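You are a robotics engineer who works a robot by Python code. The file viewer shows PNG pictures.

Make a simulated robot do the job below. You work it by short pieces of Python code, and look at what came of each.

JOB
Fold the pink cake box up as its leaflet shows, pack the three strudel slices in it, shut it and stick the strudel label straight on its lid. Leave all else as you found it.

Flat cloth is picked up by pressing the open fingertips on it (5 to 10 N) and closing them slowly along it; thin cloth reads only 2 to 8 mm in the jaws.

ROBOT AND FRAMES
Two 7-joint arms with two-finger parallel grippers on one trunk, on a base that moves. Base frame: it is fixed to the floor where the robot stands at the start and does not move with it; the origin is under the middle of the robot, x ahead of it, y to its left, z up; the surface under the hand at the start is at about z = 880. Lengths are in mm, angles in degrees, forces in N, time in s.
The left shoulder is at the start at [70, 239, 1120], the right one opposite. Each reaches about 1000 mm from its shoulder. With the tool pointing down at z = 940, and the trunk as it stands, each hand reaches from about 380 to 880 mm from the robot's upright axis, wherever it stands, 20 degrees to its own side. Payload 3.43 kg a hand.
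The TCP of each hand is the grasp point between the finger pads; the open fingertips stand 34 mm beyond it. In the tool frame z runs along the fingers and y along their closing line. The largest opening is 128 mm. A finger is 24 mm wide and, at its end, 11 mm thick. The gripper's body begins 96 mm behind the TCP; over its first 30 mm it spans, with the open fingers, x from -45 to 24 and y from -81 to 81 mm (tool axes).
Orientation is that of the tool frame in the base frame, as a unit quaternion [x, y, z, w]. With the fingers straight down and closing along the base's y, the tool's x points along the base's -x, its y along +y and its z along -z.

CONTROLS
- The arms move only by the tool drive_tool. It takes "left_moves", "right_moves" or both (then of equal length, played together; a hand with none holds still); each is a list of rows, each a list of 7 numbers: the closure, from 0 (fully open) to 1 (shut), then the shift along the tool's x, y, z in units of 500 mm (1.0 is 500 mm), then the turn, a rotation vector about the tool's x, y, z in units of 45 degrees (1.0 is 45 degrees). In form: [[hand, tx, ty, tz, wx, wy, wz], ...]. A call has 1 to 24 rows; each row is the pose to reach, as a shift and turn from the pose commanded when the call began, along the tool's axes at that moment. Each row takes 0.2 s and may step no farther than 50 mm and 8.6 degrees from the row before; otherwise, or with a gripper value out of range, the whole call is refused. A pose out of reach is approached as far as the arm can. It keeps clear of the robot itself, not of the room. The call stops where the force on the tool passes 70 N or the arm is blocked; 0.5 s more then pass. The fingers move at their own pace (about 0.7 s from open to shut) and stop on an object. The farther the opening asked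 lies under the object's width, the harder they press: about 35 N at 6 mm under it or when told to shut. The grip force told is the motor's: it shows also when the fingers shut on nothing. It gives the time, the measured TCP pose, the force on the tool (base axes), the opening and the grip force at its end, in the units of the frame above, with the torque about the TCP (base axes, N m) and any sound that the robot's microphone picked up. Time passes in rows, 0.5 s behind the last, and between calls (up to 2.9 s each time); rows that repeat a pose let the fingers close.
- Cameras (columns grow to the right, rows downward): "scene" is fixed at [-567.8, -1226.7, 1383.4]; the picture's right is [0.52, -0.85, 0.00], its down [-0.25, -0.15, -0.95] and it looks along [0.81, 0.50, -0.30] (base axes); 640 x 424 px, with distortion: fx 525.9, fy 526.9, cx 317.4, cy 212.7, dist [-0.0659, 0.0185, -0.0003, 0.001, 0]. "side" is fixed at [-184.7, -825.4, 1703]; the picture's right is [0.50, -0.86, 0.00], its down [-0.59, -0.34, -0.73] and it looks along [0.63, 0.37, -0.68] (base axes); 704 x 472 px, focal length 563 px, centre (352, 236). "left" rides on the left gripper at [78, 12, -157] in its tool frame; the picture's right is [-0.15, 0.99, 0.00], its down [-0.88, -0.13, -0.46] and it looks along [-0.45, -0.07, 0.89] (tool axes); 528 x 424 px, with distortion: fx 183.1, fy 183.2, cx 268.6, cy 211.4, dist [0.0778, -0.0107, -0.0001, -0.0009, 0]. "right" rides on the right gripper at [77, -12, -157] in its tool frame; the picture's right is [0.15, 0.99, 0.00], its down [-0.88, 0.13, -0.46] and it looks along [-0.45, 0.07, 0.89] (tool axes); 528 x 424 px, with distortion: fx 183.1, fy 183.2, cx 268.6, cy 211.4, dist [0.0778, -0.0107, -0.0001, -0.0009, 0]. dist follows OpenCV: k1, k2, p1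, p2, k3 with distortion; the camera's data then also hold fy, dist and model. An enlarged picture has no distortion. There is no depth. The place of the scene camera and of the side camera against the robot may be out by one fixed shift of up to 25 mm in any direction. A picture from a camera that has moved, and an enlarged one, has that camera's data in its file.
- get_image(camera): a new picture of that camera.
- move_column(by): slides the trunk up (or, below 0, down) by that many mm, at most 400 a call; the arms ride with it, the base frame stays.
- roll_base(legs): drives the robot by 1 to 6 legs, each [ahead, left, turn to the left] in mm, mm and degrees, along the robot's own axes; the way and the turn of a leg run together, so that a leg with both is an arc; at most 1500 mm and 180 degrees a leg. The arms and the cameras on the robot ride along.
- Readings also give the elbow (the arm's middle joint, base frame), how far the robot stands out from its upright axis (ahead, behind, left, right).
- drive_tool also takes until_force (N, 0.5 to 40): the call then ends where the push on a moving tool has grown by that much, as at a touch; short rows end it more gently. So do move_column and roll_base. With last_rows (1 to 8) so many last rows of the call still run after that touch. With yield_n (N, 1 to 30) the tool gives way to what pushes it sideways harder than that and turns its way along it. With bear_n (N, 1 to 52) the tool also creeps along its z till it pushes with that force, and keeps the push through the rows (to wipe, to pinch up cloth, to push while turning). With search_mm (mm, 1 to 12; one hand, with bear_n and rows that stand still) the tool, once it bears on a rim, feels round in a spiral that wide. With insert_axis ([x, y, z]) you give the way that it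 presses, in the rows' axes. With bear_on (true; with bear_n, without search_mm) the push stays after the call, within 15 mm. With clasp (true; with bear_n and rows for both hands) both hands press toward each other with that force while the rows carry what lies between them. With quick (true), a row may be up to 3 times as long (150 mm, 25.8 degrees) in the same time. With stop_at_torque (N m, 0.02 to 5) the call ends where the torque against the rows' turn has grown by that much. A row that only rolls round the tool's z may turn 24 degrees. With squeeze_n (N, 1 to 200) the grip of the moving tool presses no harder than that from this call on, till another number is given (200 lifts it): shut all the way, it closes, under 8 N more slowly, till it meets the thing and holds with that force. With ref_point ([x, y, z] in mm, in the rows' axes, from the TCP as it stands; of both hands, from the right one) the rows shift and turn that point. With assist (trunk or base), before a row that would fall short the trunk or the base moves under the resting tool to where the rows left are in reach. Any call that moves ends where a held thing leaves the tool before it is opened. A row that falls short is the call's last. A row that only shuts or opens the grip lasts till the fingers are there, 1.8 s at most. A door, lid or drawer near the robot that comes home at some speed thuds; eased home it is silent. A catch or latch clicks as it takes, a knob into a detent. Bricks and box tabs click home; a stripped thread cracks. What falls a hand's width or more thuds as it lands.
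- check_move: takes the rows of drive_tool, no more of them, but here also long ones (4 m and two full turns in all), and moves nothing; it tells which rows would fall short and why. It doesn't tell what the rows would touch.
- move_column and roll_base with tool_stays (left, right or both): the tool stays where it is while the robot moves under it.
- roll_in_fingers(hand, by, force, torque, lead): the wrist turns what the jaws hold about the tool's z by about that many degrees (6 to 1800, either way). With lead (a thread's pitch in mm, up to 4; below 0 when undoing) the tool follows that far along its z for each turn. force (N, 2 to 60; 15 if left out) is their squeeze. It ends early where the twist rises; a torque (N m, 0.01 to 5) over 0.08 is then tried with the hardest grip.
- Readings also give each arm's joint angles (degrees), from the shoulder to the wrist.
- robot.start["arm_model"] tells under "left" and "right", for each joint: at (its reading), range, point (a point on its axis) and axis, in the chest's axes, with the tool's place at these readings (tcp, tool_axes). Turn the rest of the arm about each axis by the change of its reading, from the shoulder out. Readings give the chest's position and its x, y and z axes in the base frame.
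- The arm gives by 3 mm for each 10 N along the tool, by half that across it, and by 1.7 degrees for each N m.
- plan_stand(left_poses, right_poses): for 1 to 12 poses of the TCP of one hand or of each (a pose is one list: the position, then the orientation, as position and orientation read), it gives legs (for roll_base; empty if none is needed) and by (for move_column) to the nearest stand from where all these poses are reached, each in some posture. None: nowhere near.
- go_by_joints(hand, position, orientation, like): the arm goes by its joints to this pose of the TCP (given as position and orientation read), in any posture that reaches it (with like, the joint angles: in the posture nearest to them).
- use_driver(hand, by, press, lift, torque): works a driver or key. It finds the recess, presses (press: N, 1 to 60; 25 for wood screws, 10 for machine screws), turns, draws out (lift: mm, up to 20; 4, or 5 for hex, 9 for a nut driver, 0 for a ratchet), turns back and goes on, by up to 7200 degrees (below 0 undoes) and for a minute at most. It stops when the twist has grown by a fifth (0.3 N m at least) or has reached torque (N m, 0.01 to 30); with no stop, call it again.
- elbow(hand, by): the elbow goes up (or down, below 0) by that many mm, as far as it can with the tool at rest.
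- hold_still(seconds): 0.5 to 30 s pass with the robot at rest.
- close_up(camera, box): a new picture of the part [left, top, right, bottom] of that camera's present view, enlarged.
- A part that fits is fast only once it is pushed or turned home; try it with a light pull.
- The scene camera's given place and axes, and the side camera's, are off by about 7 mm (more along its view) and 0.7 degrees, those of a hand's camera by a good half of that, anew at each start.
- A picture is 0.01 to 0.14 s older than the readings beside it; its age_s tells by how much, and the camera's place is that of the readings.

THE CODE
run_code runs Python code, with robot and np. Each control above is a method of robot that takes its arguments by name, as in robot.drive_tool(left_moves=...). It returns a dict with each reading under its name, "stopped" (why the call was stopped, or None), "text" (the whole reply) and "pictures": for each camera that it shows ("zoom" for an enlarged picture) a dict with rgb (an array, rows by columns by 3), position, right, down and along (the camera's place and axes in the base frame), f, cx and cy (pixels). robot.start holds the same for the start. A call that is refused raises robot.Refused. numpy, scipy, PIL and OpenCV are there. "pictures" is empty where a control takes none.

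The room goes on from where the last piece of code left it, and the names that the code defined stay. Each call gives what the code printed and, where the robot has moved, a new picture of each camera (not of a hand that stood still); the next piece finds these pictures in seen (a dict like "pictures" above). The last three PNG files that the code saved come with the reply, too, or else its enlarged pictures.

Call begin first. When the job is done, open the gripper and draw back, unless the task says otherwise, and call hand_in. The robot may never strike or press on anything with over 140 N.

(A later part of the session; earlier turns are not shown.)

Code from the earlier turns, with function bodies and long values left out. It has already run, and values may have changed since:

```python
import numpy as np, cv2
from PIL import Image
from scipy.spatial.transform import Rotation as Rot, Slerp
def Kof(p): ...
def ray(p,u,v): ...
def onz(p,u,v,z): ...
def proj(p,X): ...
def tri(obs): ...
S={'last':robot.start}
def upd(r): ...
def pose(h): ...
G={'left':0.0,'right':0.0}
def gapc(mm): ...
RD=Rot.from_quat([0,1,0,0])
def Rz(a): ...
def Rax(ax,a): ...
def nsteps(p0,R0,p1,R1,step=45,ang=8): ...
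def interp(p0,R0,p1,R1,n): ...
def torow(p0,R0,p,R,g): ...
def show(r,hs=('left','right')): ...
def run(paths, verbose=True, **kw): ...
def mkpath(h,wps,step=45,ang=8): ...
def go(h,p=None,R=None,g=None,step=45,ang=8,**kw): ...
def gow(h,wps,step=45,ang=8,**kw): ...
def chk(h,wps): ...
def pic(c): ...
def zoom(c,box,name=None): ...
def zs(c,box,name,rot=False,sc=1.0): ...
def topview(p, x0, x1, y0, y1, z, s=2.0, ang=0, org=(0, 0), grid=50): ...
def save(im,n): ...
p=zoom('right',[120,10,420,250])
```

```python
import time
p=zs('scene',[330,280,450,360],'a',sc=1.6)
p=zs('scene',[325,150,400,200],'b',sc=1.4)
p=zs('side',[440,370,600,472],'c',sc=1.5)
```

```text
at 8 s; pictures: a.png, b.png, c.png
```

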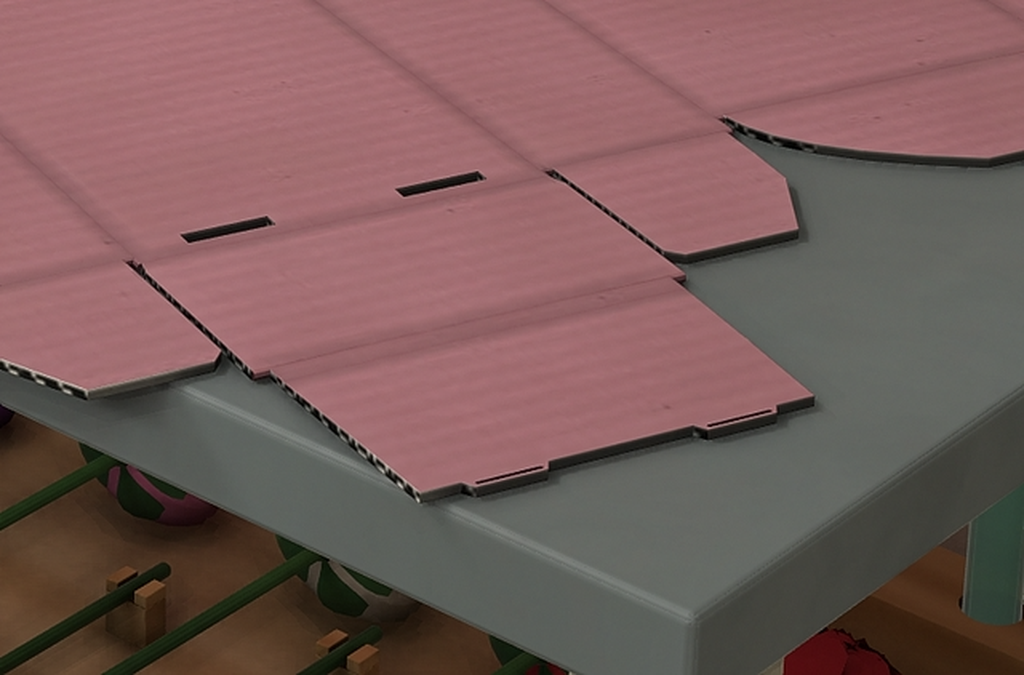

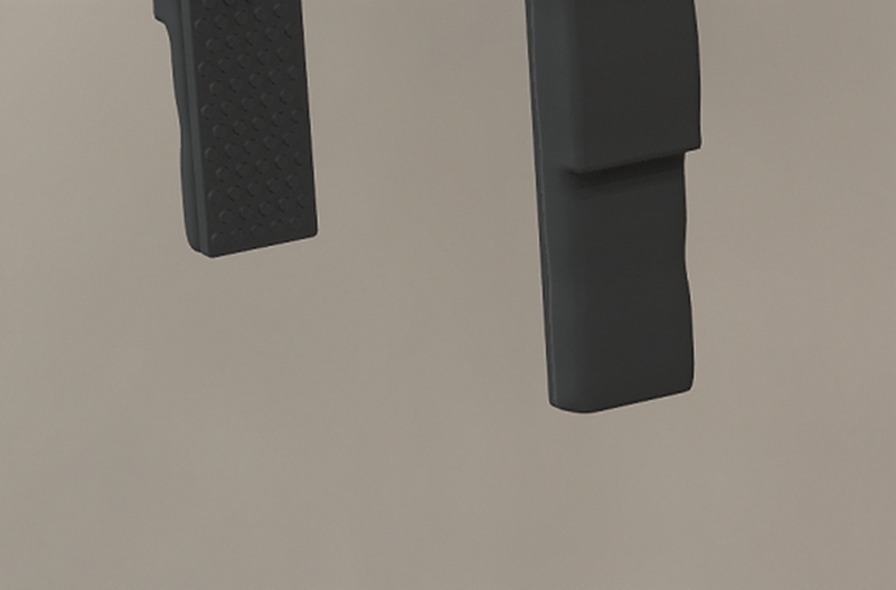

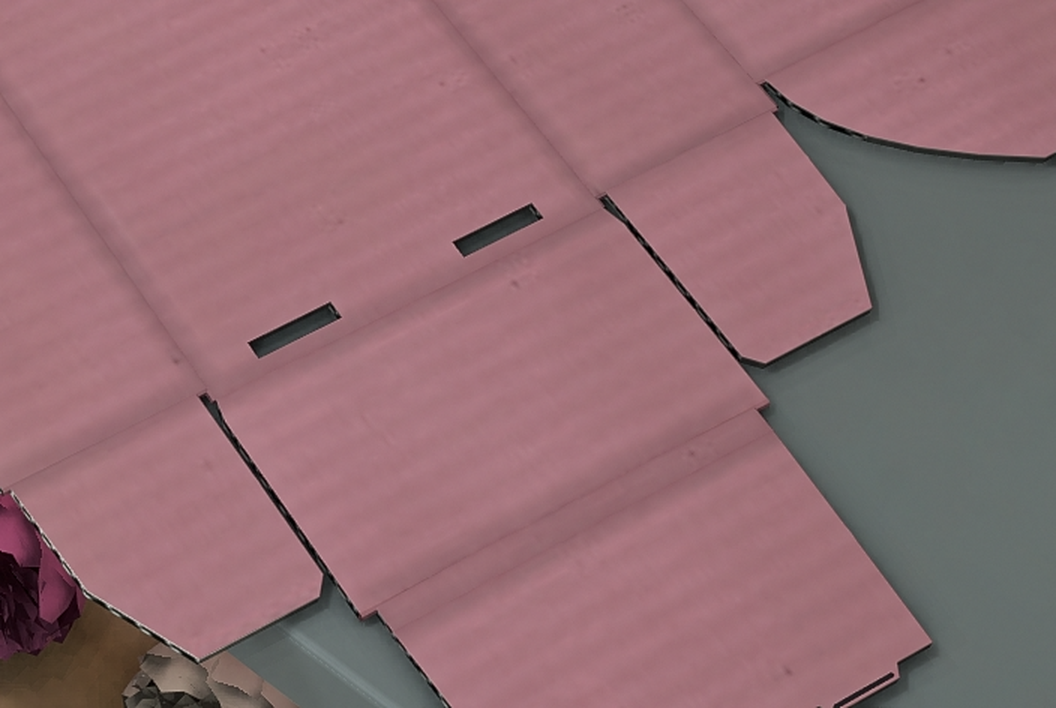

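```python
TA=-12.05;TO=np.array([219.4,-928.1,0])
RT=Rz(TA)
def T(x,y,z): return TO+RT.apply([x,y,z])
def toT(p): return RT.inv().apply(np.array(p,float)-TO)
gow('left',[([430,-20,1200],None),([450,220,1200],RD)])
go('right',[450,-260,1200],RD)
def base_to(xy,hd,**kw):
    x,y,h=S['last']['robot x, y, heading']
    d=Rz(-h).apply([xy[0]-x,xy[1]-y,0])
    legs=[]
    if np.hypot(d[0],d[1])>2: legs.append([float(d[0]),float(d[1]),0])
    if abs(hd-h)>0.3: legs.append([0,0,float(hd-h)])
    r=upd(robot.roll_base(legs=legs,**kw));print(r['robot x, y, heading'],r['stopped'],'T',toT(list(r['robot x, y, heading'][:2])+[0]));return r
r=upd(robot.roll_base(legs=[[0,0,-12.2]]))
r=base_to(T(-480,230,0),TA)
print(r['text'])
```

```text
left p [ 452.1  222.5 1198.6] z [0.0, -0.0, -1.0] y [0.0, 1.0, -0.0] F [0.5 0.5 0.4] gap 127.9 gf 0.1
right p [ 449.7 -260.6 1199.6] z [-0.0, -0.0, -1.0] y [-0.0, 1.0, -0.0] F [-0.3 -0.5  0.8] gap 127.9 gf 0.0
[-197.8, -609.5, -12.1] None T [-474.52  224.48    0.  ]
time: 19.8
left_position: [286.5, -480.3, 1196.3]
left_orientation: [0.106, 0.994, -0.001, 0.001]
left_ft_force: [-0.4, 0.3, 0.7]
left_ft_torque: [0.02, 0.02, -0.01]
left_finger_gap: 127.9
left_grasp_force: 0.2
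left_joint angles: [127.9, 44.9, -87.2, 111.3, -53.3, 106.1, -107.7]
left_elbow: [225.6, -168.8, 1322.2]
right_position: [185.8, -953.5, 1199.9]
right_orientation: [0.103, 0.995, 0.0, -0.002]
right_ft_force: [-0.2, 0.1, 0.8]
right_ft_torque: [-0.05, 0.02, 0.01]
right_finger_gap: 127.9
right_grasp_force: 0.2
right_joint angles: [-22.3, 137.9, 50.6, 111.1, 136.6, -88.5, 50.9]
right_elbow: [-95.3, -1150.0, 1421.4]
trunk travel left (down, up): [-600.0, 340.0]
robot x, y, heading: [-197.8, -609.5, -12.1]
stands out: [505.0, 299.0, 591.0, 592.0]
chest position: [-196.7, -605.0, 1119.0]
chest axes: [[0.9783, -0.2074, -0.0032], [0.2074, 0.9783, -0.0011], [0.0034, 0.0004, 1.0]]
at 20 s; pictures: scene, right, left, side
```

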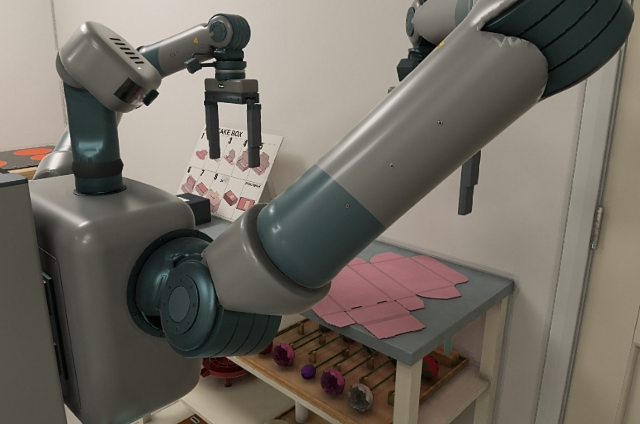

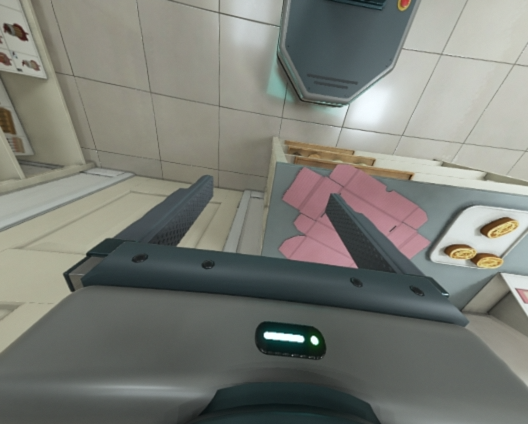

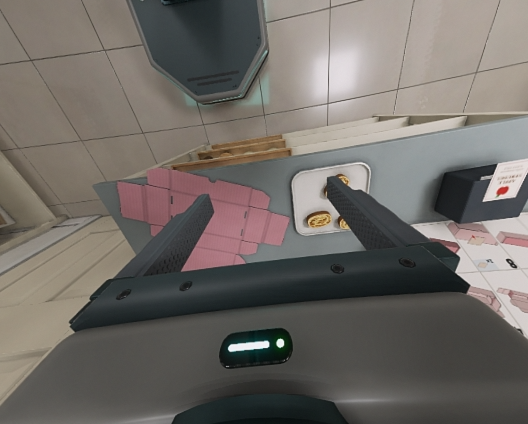

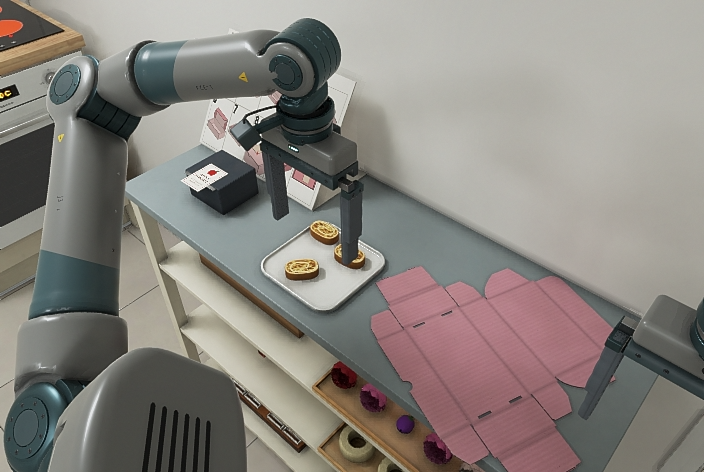

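```python
# from here on all poses are in the table frame T (x into table, y left, origin front right corner)
def pose(h):
    r=S['last']; return toT(r[h+'_position']),RT.inv()*Rot.from_quat(r[h+'_orientation'])
def force(h,r=None): return RT.inv().apply((r or S['last'])[h+'_ft_force'])
def show(r,hs=('left','right')):
    for h in hs:
        R=RT.inv()*Rot.from_quat(r[h+'_orientation']);p=toT(r[h+'_position'])
        print(h[0].upper(),'tip',np.round(p+R.apply([0,0,34]),1),'z',np.round(R.apply([0,0,1]),2),'y',np.round(R.apply([0,1,0]),2),'F',np.round(force(h,r),1),'gap',r[h+'_finger_gap'],'gf',r[h+'_grasp_force'])
    if r['stopped']: print('STOPPED',r['stopped'])
    for l in r['text'].split('\n'):
        if any(w in l.lower() for w in('sound','click','thud','heard','short','crack','tear','microph')): print('  >>',l)
def camT(p):
    q=dict(p);q['position']=toT(p['position'])
    for k in('right','down','along'): q[k]=RT.inv().apply(p[k])
    return q
def ori(z,y):
    z=np.array(z,float);z/=np.linalg.norm(z);y=np.array(y,float);y-=z*(y@z);y/=np.linalg.norm(y)
    return Rot.from_matrix(np.stack([np.cross(y,z),y,z],1))
def tcp(tip,R): return np.array(tip,float)-R.apply([0,0,34])
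def tip(h):
    p,R=pose(h);return p+R.apply([0,0,34])
def got(h,t=None,R=None,g=None,**kw):
    R=pose(h)[1] if R is None else R
    t=tip(h) if t is None else t
    return go(h,tcp(t,R),R,g,**kw)
def rel(h,d,g=None,**kw):
    p,R=pose(h);return go(h,p+np.array(d,float),R,g,**kw)
def still(s=0.5,hs=('left','right')):
    r=upd(robot.hold_still(seconds=s));show(r,hs);return r
got('left',[320,420,920],RD,1.0)
r=rel('left',[0,0,-50],step=5,until_force=3)
still(0.6,['left'])
rel('left',[0,0,40])
got('left',[140,300,910],RD,1.0)
r=rel('left',[0,0,-40],step=5,until_force=3)
still(0.6,['left'])
rel('left',[0,0,40])
```

```text
L tip [320.9 419.5 921.8] z [-0. -0. -1.] y [ 0.  1. -0.] F [ 0.3 -0.3 -0.3] gap 0.0 gf 26.5
L tip [322.3 418.3 880.6] z [ 0. -0. -1.] y [ 0.  1. -0.] F [ 1.4 -0.5  1.9] gap 0.0 gf 26.5
STOPPED stopped in row 10 (left hand): the force on the tool changed by as much as was asked; the commanded pose now lies on the row's line, as far along as the tool got
L tip [322.6 418.6 880.6] z [ 0. -0. -1.] y [ 0.  1. -0.] F [ 0.3 -0.1  0.7] gap 0.0 gf 26.8
L tip [321.1 416.3 919.6] z [ 0. -0. -1.] y [ 0.  1. -0.] F [-0.3  0.1 -0.6] gap 0.0 gf 26.7
L tip [140.1 300.5 913.1] z [ 0.    0.01 -1.  ] y [-0.01  1.    0.01] F [-0.4 -0.2  0.3] gap 0.0 gf 26.2
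L tip [139.3 298.6 883. ] z [-0.  0. -1.] y [-0.01  1.    0.  ] F [ 0.2 -0.3  0.7] gap 0.0 gf 26.7
STOPPED stopped in row 8 (left hand): the force on the tool changed by as much as was asked; the commanded pose now lies on the row's line, as far along as the tool got
L tip [139.2 298.7 883. ] z [-0.  0. -1.] y [-0.01  1.    0.  ] F [-0.   0.5 -0.2] gap 0.0 gf 25.8
L tip [140.7 299.5 923.1] z [-0.  0. -1.] y [-0.01  1.    0.  ] F [-0.2  0.4  0.2] gap 0.0 gf 26.4
at 33 s; pictures: scene, left, side
```

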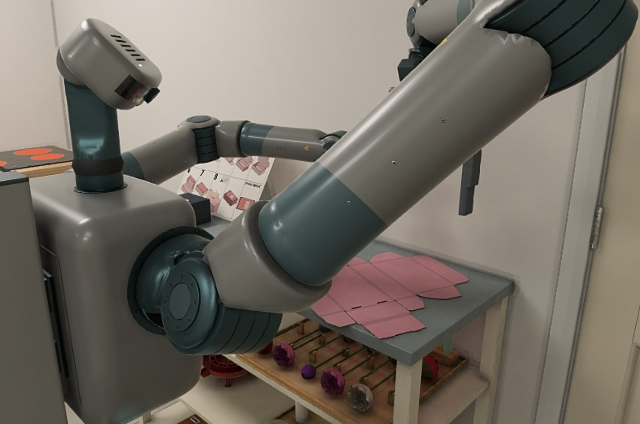

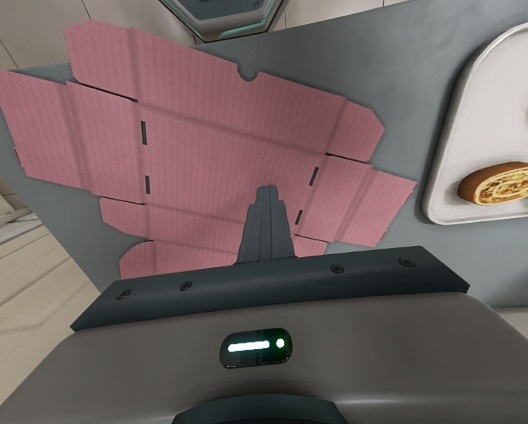

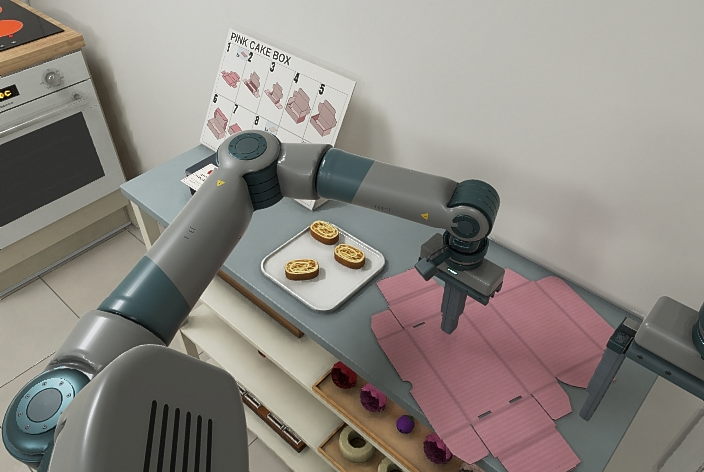

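```python
CMD={}
def sync(h=None):
    for k in ([h] if h else ['left','right']): CMD[k]=pose(k)
sync()
def cpose(h): return CMD[h]
def run(paths,verbose=True,**kw):
    n=max(len(v) for v in paths.values())
    for h in paths: paths[h]=paths[h]+[paths[h][-1]]*(n-len(paths[h]))
    nch=int(np.ceil(n/24));ch=int(np.ceil(n/nch))
    for i in range(0,n,ch):
        a={h+'_moves':[torow(*CMD[h],*w) for w in paths[h][i:i+ch]] for h in paths}
        r=upd(robot.drive_tool(**a,**kw))
        for h in paths:
            w=paths[h][min(i+ch-1,n-1)]; G[h]=w[2]
            pm,Rm=pose(h)
            if r['stopped'] or 'bear_n' in kw or 'yield_n' in kw: CMD[h]=(pm,Rm)
            else:
                e=pm-w[0];er=(w[1].inv()*Rm).as_rotvec();F=np.linalg.norm(force(h))
                if np.linalg.norm(e)>5 or np.linalg.norm(er)>0.04: print('  !! ',h,'off by',e,np.degrees(er),'F',F)
                k=0.25 if F<2 else 0.0
                if F<2 and np.linalg.norm(e)>8: k=0
                CMD[h]=(w[0]+k*e,w[1]*Rot.from_rotvec(k*er))
        if r['stopped']: break
    if verbose or r['stopped']: show(r,list(paths))
    return r
def mkpath(h,wps,step=45,ang=8):
    p0,R0=CMD[h];g0=G[h];out=[]
    for w in wps:
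        p1=p0 if w[0] is None else np.array(w[0],float)
        R1=R0 if len(w)<2 or w[1] is None else w[1]
        g1=g0 if len(w)<3 or w[2] is None else w[2]
        out+=[(p,R,g1) for p,R in interp(p0,R0,p1,R1,nsteps(p0,R0,p1,R1,step,ang))]
        p0,R0,g0=p1,R1,g1
    return out
def ctip(h):
    p,R=CMD[h];return p+R.apply([0,0,34])
def got(h,t=None,R=None,g=None,**kw):
    R=CMD[h][1] if R is None else R
    t=ctip(h) if t is None else t
    return go(h,tcp(t,R),R,g,**kw)
def rel(h,d,g=None,**kw):
    p,R=CMD[h];return go(h,p+np.array(d,float),R,g,**kw)
def chk(h,wps):
    p0,R0=CMD[h]
    r=robot.check_move(**{h+'_moves':[torow(p0,R0,tcp(w[0],w[1]),w[1],G[h]) for w in wps]})
    print(r['text']); return r
# slots in T
def fromB0(x,y): return toT(np.array([400,-705,883.])+Rz(-34).apply([x,y,0]))
SL=np.array([fromB0(29.5,105),fromB0(-33,105),fromB0(29.5,-98),fromB0(-33,-98)]);print(SL)
OBS=[]
def findslot(c,X,half=22):
    p=camT(pic(c)) if False else None
def obs_slots(c,full):
    n=0
    for i,X in enumerate(SL):
        uv=proj(full,X)[0];D=np.linalg.norm(X-full['position']);hw=max(22,full['f']*32/D)
        H,W=full['rgb'].shape[:2]
        if uv[0]<hw*1.25 or uv[0]>W-hw*1.25 or uv[1]<hw or uv[1]>H-hw: continue
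        if c in('left','right') and uv[1]>225: continue
        z=camT(zoom(c,[uv[0]-hw*1.24,uv[1]-hw,uv[0]+hw*1.24,uv[1]+hw]))
        tv=topview(z,-30,30,-30,30,883,s=6,org=X[:2],grid=0).astype(float)
        pk=(tv[...,0]-tv[...,1])/(tv.sum(2)/3+20);thr=np.percentile(pk,70)*0.55
        m=(pk<thr).astype(np.uint8)
        k,lab,st,cen=cv2.connectedComponentsWithStats(m)
        best=None
        for j in range(1,k):
            a=st[j,4]/36;d=np.linalg.norm(cen[j]-180)/6
            if 60<a<170 and d<16 and st[j,0]>0 and st[j,1]>0 and st[j,0]+st[j,2]<360 and st[j,1]+st[j,3]<360: best=j
        if best is None: continue
        Xm=np.array([X[0]+30-cen[best][1]/6,X[1]+30-cen[best][0]/6,883])
        d=Xm-z['position'];d/=np.linalg.norm(d)
        OBS.append(dict(c=c,i=i,o=z['position'],d=d,R=np.stack([z['right'],z['down'],z['along']],1),k=len(VIEWS)));n+=1
        print(c,i,np.round(Xm-X,1)[:2],round(st[best,4]/36),end=' | ')
    VIEWS.append(c);print()
VIEWS=[]
for t,R in [([160,270,960],Rz(-20)*RD),([170,330,930],Rz(-60)*RD),([170,290,930],Rz(25)*RD),([150,270,1050],Rz(-10)*Rax([0,1,0],-10)*RD),([130,270,960],Rz(-30)*Rax([0,1,0],-30)*RD),([130,300,950],Rz(-80)*Rax([0,1,0],-25)*RD)]:
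    got('left',t,R,verbose=False);still(0.5,[])
    obs_slots('left',camT(pic('left')))
got('left',[100,520,1100],RD)
for c in('side','scene'): obs_slots(c,camT(pic(c)))
```

```text
[[196.66 342.25 883.  ]
 [138.69 365.61 883.  ]
 [120.77 153.96 883.  ]
 [ 62.81 177.33 883.  ]]
left 0 [-1.8 -5.9] 110 | left 1 [-1.1 -6.1] 111 | left 2 [-1.8 -6. ] 113 | left 3 [-1.4 -6.1] 114 | 
  !!  left off by [-1.15 -3.45  2.6 ] [-0.07 -0.09 -2.99] F 0.7681145747868608
left 0 [-3.2 -4.5] 109 | left 1 [-2.4 -5. ] 109 | 
  !!  left off by [ 0.38 -4.64  2.2 ] [ 0.01 -0.11 -2.22] F 0.9273618495495703
left 0 [-1.4 -6.8] 109 | left 1 [-0.8 -7. ] 111 | left 2 [-1.5 -6.8] 114 | left 3 [-1.1 -6.8] 114 | 
left 0 [-2.5 -5.1] 106 | left 1 [-1.7 -5.3] 108 | left 2 [-2.6 -4.7] 109 | left 3 [-1.9 -5. ] 111 | 
left 0 [-2.4 -6.8] 109 | left 1 [-1.3 -7. ] 111 | left 2 [-2.5 -6.1] 107 | left 3 [-1.6 -6.4] 112 | 
  !!  left off by [ -3.77 -11.45   2.79] [ -6.66  -1.63 -12.87] F 1.1704699910719627
left 0 [-1.5 -6.6] 114 | left 1 [-0.7 -6.8] 114 | left 2 [-1.9 -6.2] 100 | left 3 [-1.2 -6.6] 107 | 
  !!  left off by [-56.92 -22.95  -3.3 ] [  1.63  -0.98 -14.45] F 0.812403840463596
L tip [  43.8  496.2 1096.7] z [ 0.02 -0.03 -1.  ] y [-0.25  0.97 -0.03] F [-0.7 -0.  -0.4] gap 0.0 gf 26.4
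side 0 [ -1.7 -10.5] 106 | side 1 [ -0.3 -11.4] 107 | side 2 [ 1.6 -7.8] 111 | side 3 [ 2.9 -8.8] 112 |
at 50 s; pictures: scene, left, side, 087_zoom.png, 088_zoom.png, 089_zoom.png
```

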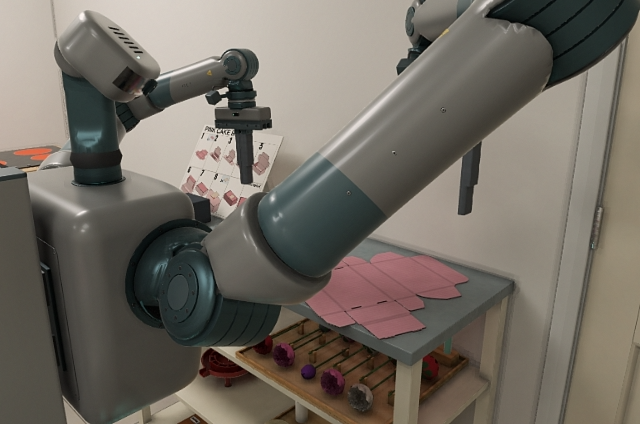

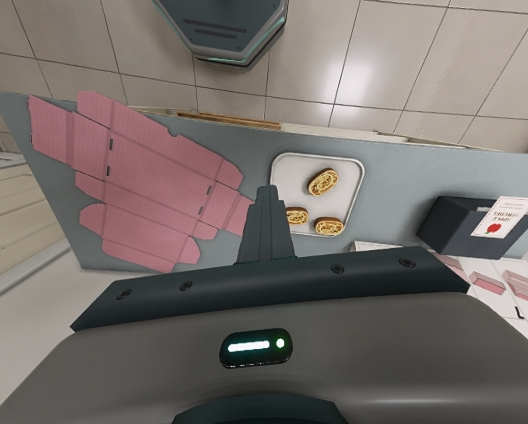

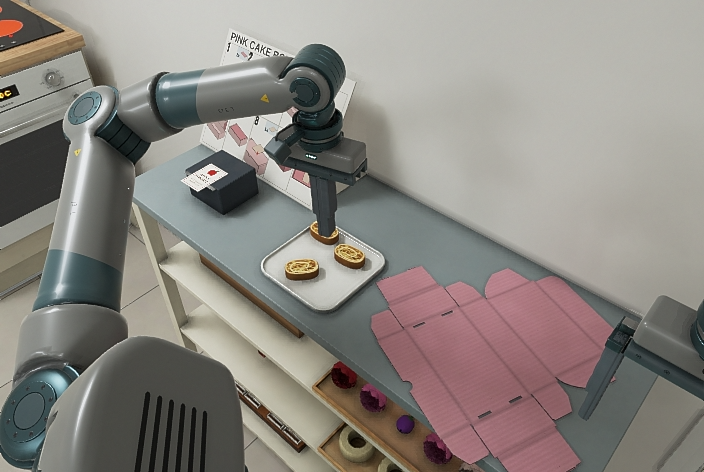

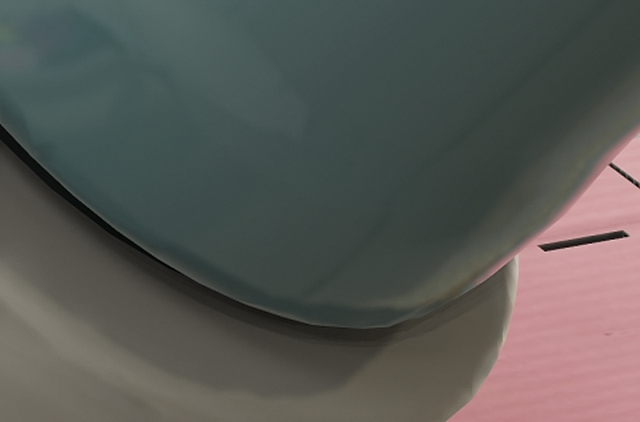

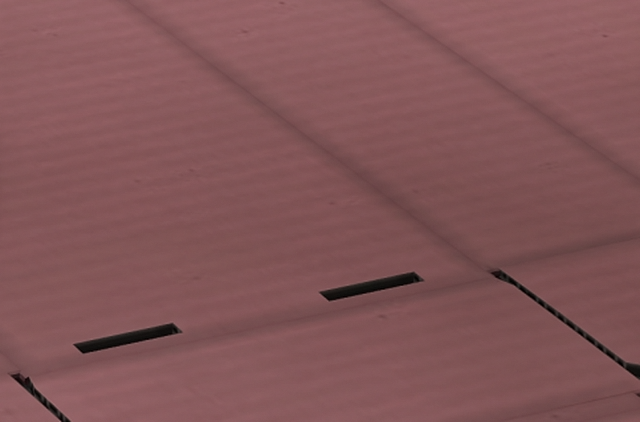

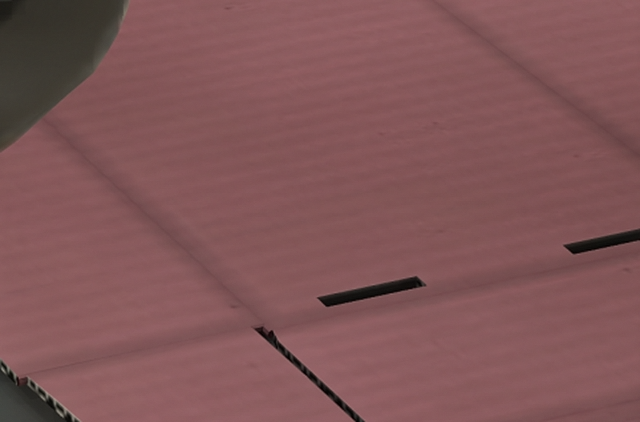

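```python
for t,R in [([160,250,960],Rz(-20)*RD),([170,240,930],Rz(-50)*RD),([170,220,930],Rz(40)*RD),([150,270,1050],Rz(-10)*Rax([0,1,0],-10)*RD),([130,250,960],Rz(0)*Rax([0,1,0],-30)*RD),([130,220,950],Rz(60)*Rax([0,1,0],-25)*RD)]:
    got('right',t,R,1.0,verbose=False);still(0.5,[])
    obs_slots('right',camT(pic('right')))
got('right',[150,25,900],RD)
r=rel('right',[0,0,-30],step=5,until_force=3)
got('right',[100,-50,1050],RD)
for c in('side','scene'): obs_slots(c,camT(pic(c)))
```

```text
!!  right off by [-104.23 -156.8   113.8 ] [ -0.1   -0.33 -11.07] F 0.24494897427831783
right 0 [-3.7 -2.4] 105 | right 1 [-3.  -2.6] 107 | right 2 [-3.6 -2.4] 107 | right 3 [-2.8 -2.8] 109 | 
  !!  right off by [-101.37 -156.74  112.5 ] [ -0.06  -0.1  -11.23] F 0.5196152422706632
right 0 [-1.6 -2. ] 110 | right 1 [-0.9 -2.5] 111 | right 2 [-1.3 -1.7] 108 | right 3 [-0.4 -2.3] 110 | 
  !!  right off by [ -97.38 -155.93  113.3 ] [ -0.31  -0.19 -10.95] F 0.7483314773547883
right 3 [-3.9 -7.3] 109 | 
  !!  right off by [-102.06 -171.85   92.52] [ -2.64   1.51 -19.54] F 1.1661903789690602
right 0 [-4.7 -2.7] 100 | right 1 [-4.1 -2.9] 102 | right 2 [-4.3 -2.7] 106 | right 3 [-3.6 -3.3] 108 | 
  !!  right off by [ -93.59 -182.87   92.06] [ -9.62   1.43 -17.35] F 0.7810249675906653
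right 0 [-5.9 -5.7] 83 | right 1 [-4.7 -5.8] 86 | right 2 [-4.8 -4.4] 109 | right 3 [-3.5 -5.1] 111 | 
  !!  right off by [ -80.12 -175.74   92.49] [ -9.37   1.16 -17.59] F 0.8544003745317531
right 2 [ -5.4 -10.6] 106 | right 3 [ -4.2 -11.3] 105 | 
  !!  right off by [ -21.77 -156.73   93.3 ] [  0.4    1.58 -19.84] F 0.41231056256176607
R tip [ 127.3 -132.1  993.3] z [-0.03 -0.01 -1.  ] y [-0.34  0.94 -0.  ] F [ 0.3 -0.3  0.2] gap 0.0 gf 24.6
  !!  right off by [ -22.33 -156.03   92.6 ] [  0.4    1.58 -19.96] F 0.5099019513592785
R tip [ 126.8 -131.4  962.6] z [-0.03 -0.01 -1.  ] y [-0.34  0.94 -0.  ] F [ 0.4  0.2 -0.3] gap 0.0 gf 25.8
  !!  right off by [  11.1 -167.7   95.2] [  0.28   1.59 -19.96] F 1.0295630140987
R tip [ 110.2 -218.  1145.2] z [-0.03 -0.01 -1.  ] y [-0.34  0.94 -0.  ] F [-0.6  0.8 -0.3] gap 0.0 gf 25.1
side 0 [ -1.7 -10.5] 106 | side 1 [ -0.3 -11.5] 107 | side 2 [ 1.6 -7.8] 111 | side 3 [ 2.9 -8.8] 112 |
at 72 s; pictures: scene, right, side, 139_zoom.png, 140_zoom.png, 141_zoom.png
```

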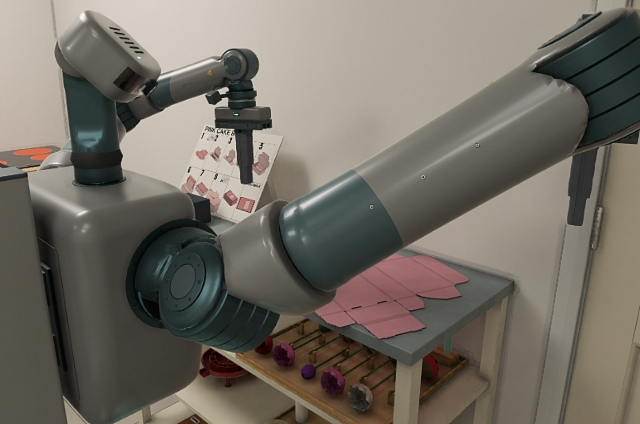

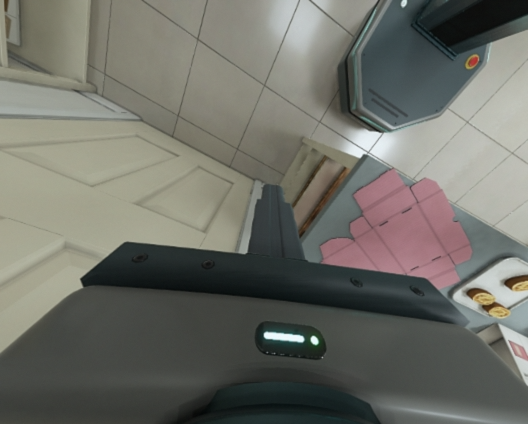

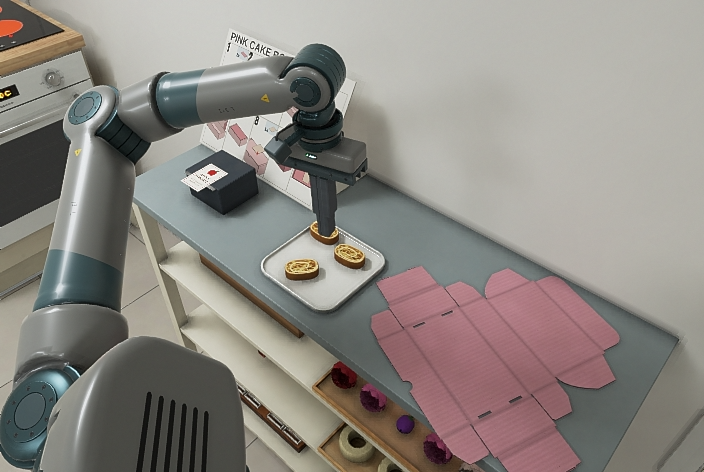

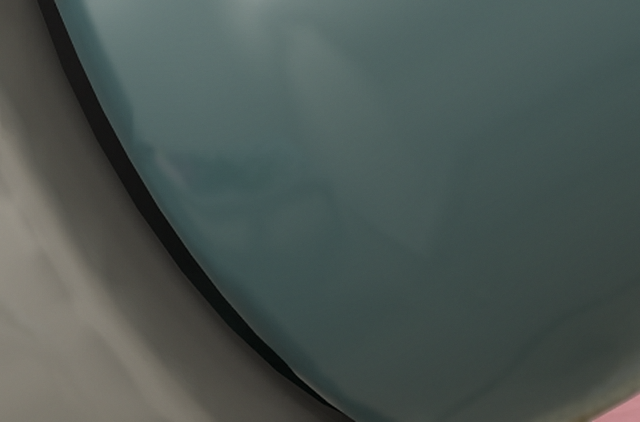

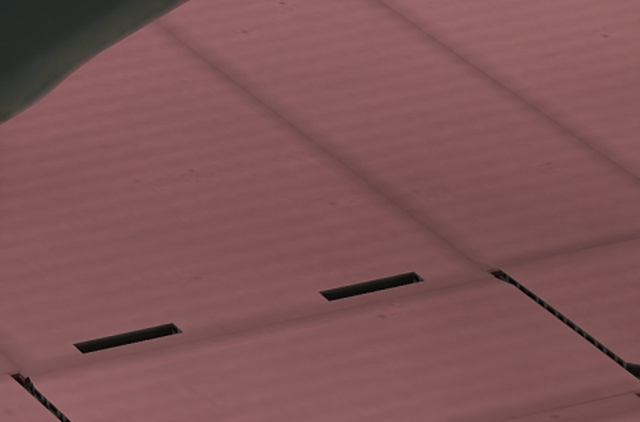

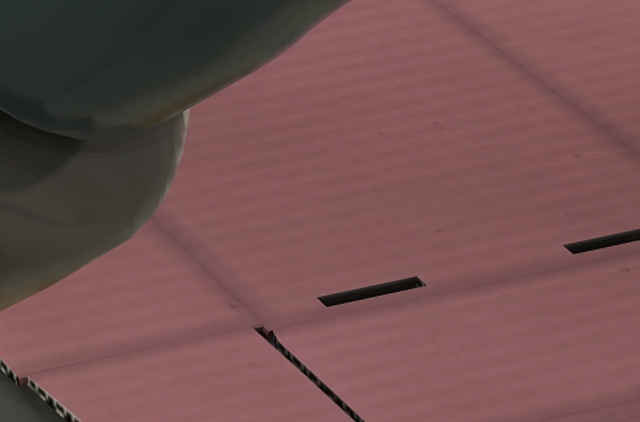

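```python
print(S['last']['text'])
sync()
r=chk('right',[([160,250,960],Rz(-20)*RD)])
print(r.keys())
AM=robot.start['arm_model']
def fk(h,q,full=False):
    m=AM[h];R=Rot.identity();t=np.zeros(3);pts=[];axs=[]
    for i in range(7):
        a=np.array(m['axis'][i]);a=a/np.linalg.norm(a);p=np.array(m['point'][i])
        pts.append(R.apply(p)+t);axs.append(R.apply(a))
        Ri=Rot.from_rotvec(a*np.radians(q[i]-m['at'][i]))
        t=R.apply(p-Ri.apply(p))+t;R=R*Ri
    P=R.apply(m['tcp'])+t;Rt=R*Rot.from_matrix(np.array(m['tool_axes']).T)
    return (P,Rt,np.array(pts),np.array(axs)) if full else (P,Rt)
def chest():
    r=S['last'];return np.array(r['chest position']),np.array(r['chest axes'])
for h in('left','right'):
    P,R=fk(h,S['last'][h+'_joint angles']);c,A=chest()
    print(h,c+A.T@P,c+A@P,S['last'][h+'_position'])
q=[127.9,44.9,-87.2,111.3,-53.3,106.1,-107.7]
for h in('left','right'):
    P,R=fk(h,q);print(P,R.as_matrix())
```

```text
time: 71.5
left_position: [365.6, -450.7, 1130.7]
left_orientation: [-0.021, 1.0, -0.014, 0.006]
left_ft_force: [0.6, 0.9, 0.1]
left_ft_torque: [0.04, 0.02, 0.0]
left_finger_gap: 0.0
left_grasp_force: 26.5
left_joint angles: [114.6, 49.9, -85.0, 109.0, -67.0, 104.9, -102.5]
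left_elbow: [246.1, -140.9, 1258.8]
right_position: [282.6, -1164.2, 1179.2]
right_orientation: [-0.069, 0.998, -0.001, -0.014]
right_ft_force: [-0.4, 0.9, -0.3]
right_ft_torque: [0.01, 0.0, 0.02]
right_finger_gap: 0.0
right_grasp_force: 25.1
right_joint angles: [-35.0, 133.2, 43.4, 81.3, 123.8, -95.9, 1.0]
right_elbow: [-51.3, -1188.1, 1369.9]
right joints allow a turn about the tool's z of: [180.0, -180.0]
trunk travel left (down, up): [-612.0, 328.0]
robot x, y, heading: [-197.9, -609.6, -12.1]
stands out: [645.0, 299.0, 620.0, 621.0]
chest position: [-196.0, -607.6, 1132.0]
chest axes: [[0.9783, -0.2074, -0.0038], [0.2074, 0.9783, 0.0003], [0.0036, -0.001, 1.0]]
right hand would fall short: row 1 (row 1: joint 1, 2 at its end (1 is at the shoulder); short by 215.0 mm and 17.0 degrees; another posture of the arm reaches the last pose; with assist the robot looks for a place from which the rows are in reach)
dict_keys(['stopped', 'text', 'right hand would fall short', 'pictures'])
left [ 362.96 -448.73 1132.87] [ 250.4  -235.59 1136.32] [365.6, -450.7, 1130.7]
right [  279.53 -1161.2   1181.37] [ 462.87 -920.64 1186.24] [282.6, -1164.2, 1179.2]
[443.94 225.21  80.72] [[-1.    0.    0.01]
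 [ 0.    1.   -0.  ]
 [-0.01 -0.   -1.  ]]
[ 443.84 -220.7    81.67] [[-1.   -0.    0.01]
 [-0.    1.    0.  ]
 [-0.01  0.   -1.  ]]
at 72 s; pictures: scene, side
```

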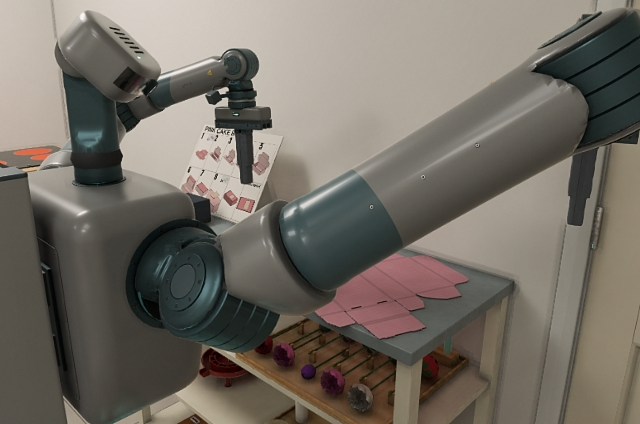

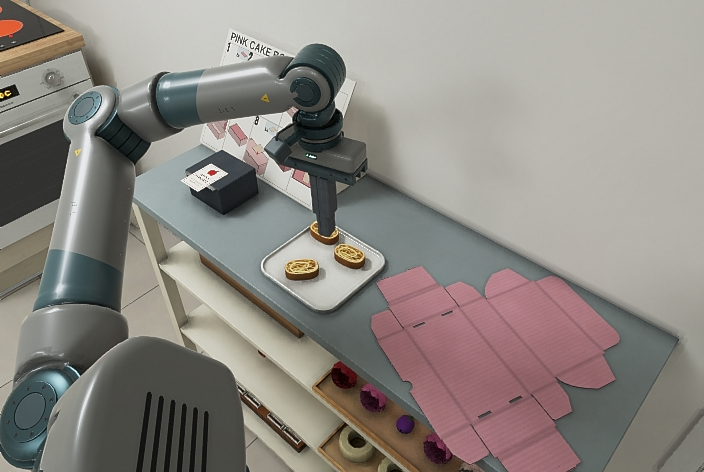

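```python
class Abort(Exception): pass
def run(paths,verbose=True,check=True,**kw):
    n=max(len(v) for v in paths.values())
    for h in paths: paths[h]=paths[h]+[paths[h][-1]]*(n-len(paths[h]))
    nch=int(np.ceil(n/24));ch=int(np.ceil(n/nch))
    for i in range(0,n,ch):
        a={h+'_moves':[torow(*CMD[h],*w) for w in paths[h][i:i+ch]] for h in paths}
        if check:
            c=robot.check_move(**a)
            if 'every row is in reach' not in c['text']:
                print('CHECK:',c['text']);raise Abort('reach')
        r=upd(robot.drive_tool(**a,**kw));bad=False
        for h in paths:
            w=paths[h][min(i+ch-1,n-1)]; G[h]=w[2]
            pm,Rm=pose(h)
            if r['stopped'] or 'bear_n' in kw or 'yield_n' in kw: CMD[h]=(pm,Rm)
            else:
                e=pm-w[0];er=(w[1].inv()*Rm).as_rotvec();F=np.linalg.norm(force(h))
                if np.linalg.norm(e)>4+0.4*F or np.linalg.norm(er)>0.04+0.004*F:
                    print('  !! ',h,'off by',e,np.degrees(er),'F',F)
                    if np.linalg.norm(e)>8+0.4*F or np.linalg.norm(er)>0.09+0.004*F: bad=True
                k=0.3 if F<1.8 else 0.0
                CMD[h]=(w[0]+k*e,w[1]*Rot.from_rotvec(k*er))
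                if bad: CMD[h]=(pm,Rm)
        if bad: print(r['text']);raise Abort('off')
        if r['stopped']: break
    if verbose or r['stopped']: show(r,list(paths))
    if r['stopped'] and 'until_force' not in kw and 'stop_at_torque' not in kw: raise Abort('stopped')
    return r
def gbj(h,t,R,like=None):
    p=T(*tcp(t,R));q=(RT*R).as_quat()
    kw=dict(like=list(map(float,like))) if like is not None else {}
    r=upd(robot.go_by_joints(hand=h,position=p.tolist(),orientation=q.tolist(),**kw));sync(h);show(r,[h]);print(r[h+'_joint angles']);return r
def joints(): 
    for h in('left','right'): print(h,S['last'][h+'_joint angles'],'elbow',np.round(toT(S['last'][h+'_elbow'])))
got('right',[0,-100,1170],RD)
r=gbj('right',[0,-30,1170],RD,like=[127.9,44.9,-87.2,111.3,-53.3,106.1,-107.7])
joints()
```

```text
R tip [  -0.4  -98.6 1167.8] z [ 0.01 -0.   -1.  ] y [ 0.  1. -0.] F [-0.2  0.6  0. ] gap 0.0 gf 25.2
Traceback (most recent call last):
  File "code15", line 38, in <module>
    r=gbj('right',[0,-30,1170],RD,like=[127.9,44.9,-87.2,111.3,-53.3,106.1,-107.7])
  File "code15", line 34, in gbj
    r=upd(robot.go_by_joints(hand=h,position=p.tolist(),orientation=q.tolist(),**kw));sync(h);show(r,[h]);print(r[h+'_joint angles']);return r
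          ~~~~~~~~~~~~~~~~~~^^^^^^^^^^^^^^^^^^^^^^^^^^^^^^^^^^^^^^^^^^^^^^^^^^^^^^^^
Refused: it found no way there; nothing moved
at 73 s; pictures: scene, right, side
```

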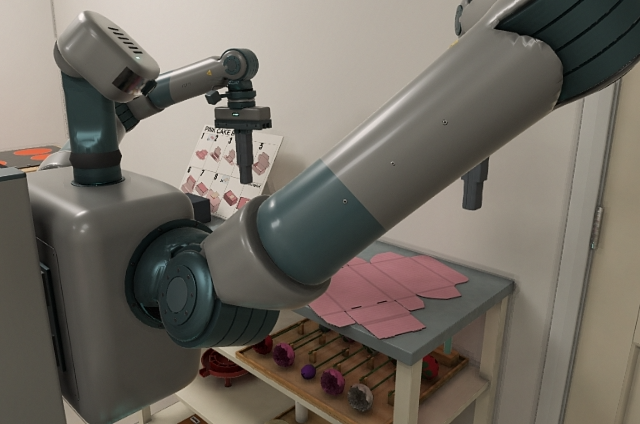

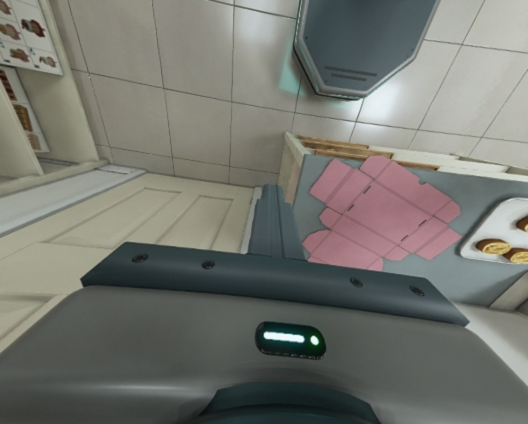

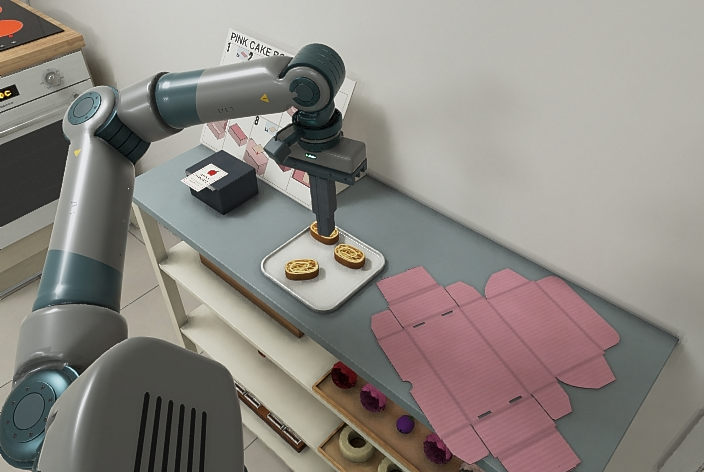

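```python
def fkT(h,q,full=False):
    P,R,pts,axs=fk(h,q,True);c,A=chest();Rc=RT.inv()*Rot.from_matrix(A.T);cT=toT(c)
    if full: return cT+Rc.apply(P),Rc*R,cT+Rc.apply(pts),Rc.apply(axs)
    return cT+Rc.apply(P),Rc*R
joints()
q0=np.array(S['last']['right_joint angles'])
qa=np.array([40,95,-30,105,60,-40,0]);qb=np.array([95,55,-70,105,0,30,-50]);q1=np.array([125,45,-85,108,-55,104,-105])
for A_,B_ in((q0,qa),(qa,qb),(qb,q1)):
    for t in np.linspace(0,1,5):
        q=A_+(B_-A_)*t;P,R,pts,_=fkT('right',q,True)
        print(np.round(q),'tcp',np.round(P),'z',R.apply([0,0,1]),'elb',np.round(pts[3]),'wr',np.round(pts[5]))
```

```text
left [114.5, 49.9, -85.0, 108.9, -67.0, 104.9, -102.6] elbow [-138.  775. 1259.]
right [-20.7, 134.1, 43.0, 107.1, 132.4, -89.7, 42.0] elbow [-273. -302. 1416.]
[-21. 134.  43. 107. 132. -90.  42.] tcp [  -5.  -97. 1203.] z [ 0.01 -0.01 -1.  ] elb [-274. -302. 1418.] wr [  -7.  -96. 1439.]
[ -6. 124.  25. 107. 114. -77.  32.] tcp [  42. -239. 1211.] z [ 0.37 -0.06 -0.93] elb [-354. -356. 1381.] wr [ -46. -224. 1430.]
[ 10. 115.   6. 106.  96. -65.  21.] tcp [  64. -365. 1199.] z [ 0.62 -0.16 -0.77] elb [-406. -399. 1317.] wr [ -82. -326. 1380.]
[ 25. 105. -12. 106.  78. -52.  10.] tcp [  92. -439. 1164.] z [ 0.78 -0.22 -0.59] elb [-422. -427. 1239.] wr [ -92. -387. 1303.]
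[ 40.  95. -30. 105.  60. -40.   0.] tcp [ 144. -442. 1128.] z [ 0.9  -0.19 -0.39] elb [-399. -439. 1167.] wr [ -68. -398. 1221.]
[ 40.  95. -30. 105.  60. -40.   0.] tcp [ 144. -442. 1128.] z [ 0.9  -0.19 -0.39] elb [-399. -439. 1167.] wr [ -68. -398. 1221.]
[ 54.  85. -40. 105.  45. -22. -12.] tcp [ 209. -349. 1193.] z [ 1.    0.05 -0.03] elb [-346. -436. 1118.] wr [ -26. -361. 1201.]
[ 68.  75. -50. 105.  30.  -5. -25.] tcp [ 230. -207. 1276.] z [0.88 0.38 0.28] elb [-275. -418. 1100.] wr [  22. -298. 1209.]
[ 81.  65. -60. 105.  15.  12. -38.] tcp [ 189.  -42. 1343.] z [0.55 0.73 0.41] elb [-201. -387. 1117.] wr [  60. -214. 1245.]
[ 95.  55. -70. 105.   0.  30. -50.] tcp [ 102.  109. 1359.] z [0.12 0.96 0.25] elb [-139. -344. 1167.] wr [  75. -118. 1300.]
[ 95.  55. -70. 105.   0.  30. -50.] tcp [ 102.  109. 1359.] z [0.12 0.96 0.25] elb [-139. -344. 1167.] wr [  75. -118. 1300.]
[102.  52. -74. 106. -14.  48. -64.] tcp [  26.  144. 1321.] z [-0.15  0.99 -0.08] elb [-131. -331. 1203.] wr [  61.  -89. 1341.]
[110.  50. -78. 106. -28.  67. -78.] tcp [ -16.  137. 1262.] z [-0.24  0.83 -0.5 ] elb [-128. -318. 1242.] wr [  41.  -60. 1379.]
[118.  48. -81. 107. -41.  86. -91.] tcp [ -21.   89. 1217.] z [-0.16  0.51 -0.84] elb [-132. -304. 1281.] wr [  17.  -32. 1416.]
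[ 125.   45.  -85.  108.  -55.  104. -105.] tcp [  -6.   15. 1213.] z [ 0.02  0.09 -1.  ] elb [-142. -290. 1322.] wr [ -11.   -5. 1448.]
at 73 s; pictures: none, as the robot has not moved
```

```python
p=camT(pic('right'))
print('shelf foot',onz(p,100,163,0),onz(p,65,75,0),'door',onz(p,145,172,0),onz(p,250,186,0))
d=onz(p,100,163,0)
if d[1]<-700:
    for q in (qa,qb,q1):
        P_,R_=fkT('right',q)
        try: r=gbj('right',P_+R_.apply([0,0,34]),R_,like=q)
        except robot.Refused as e: print('refused',q,e);break
joints()
```

```text
shelf foot [  410.21 -1238.34     0.  ] [  -76.28 -1277.17     0.  ] door [ 427.67 -953.58   -0.  ] [ 419.35 -189.91    0.  ]
R tip [ 175.2 -449.3 1114.6] z [ 0.9  -0.19 -0.39] y [-0.09  0.8  -0.59] F [-0.4  1.1 -0.2] gap 0.0 gf 25.3
[37.8, 96.3, -28.6, 105.7, 60.1, -38.9, 1.0]
R tip [ 106.9  142.  1369.5] z [0.11 0.96 0.25] y [ 0.94 -0.02 -0.34] F [0.4 0.6 0.4] gap 0.0 gf 25.0
[134.0, 52.0, -124.8, 105.7, 52.0, 42.7, -93.2]
R tip [  -4.    19.1 1180. ] z [ 0.01  0.09 -1.  ] y [0.08 0.99 0.09] F [ 0.1 -1.3  0.5] gap 0.0 gf 25.4
[122.9, 44.5, -81.6, 108.3, -55.4, 105.5, -103.3]
left [114.4, 49.9, -84.8, 109.1, -67.1, 105.0, -102.5] elbow [-138.  775. 1259.]
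right [122.9, 44.5, -81.6, 108.3, -55.4, 105.5, -103.3] elbow [-135. -289. 1315.]
at 86 s; pictures: scene, right, side
```

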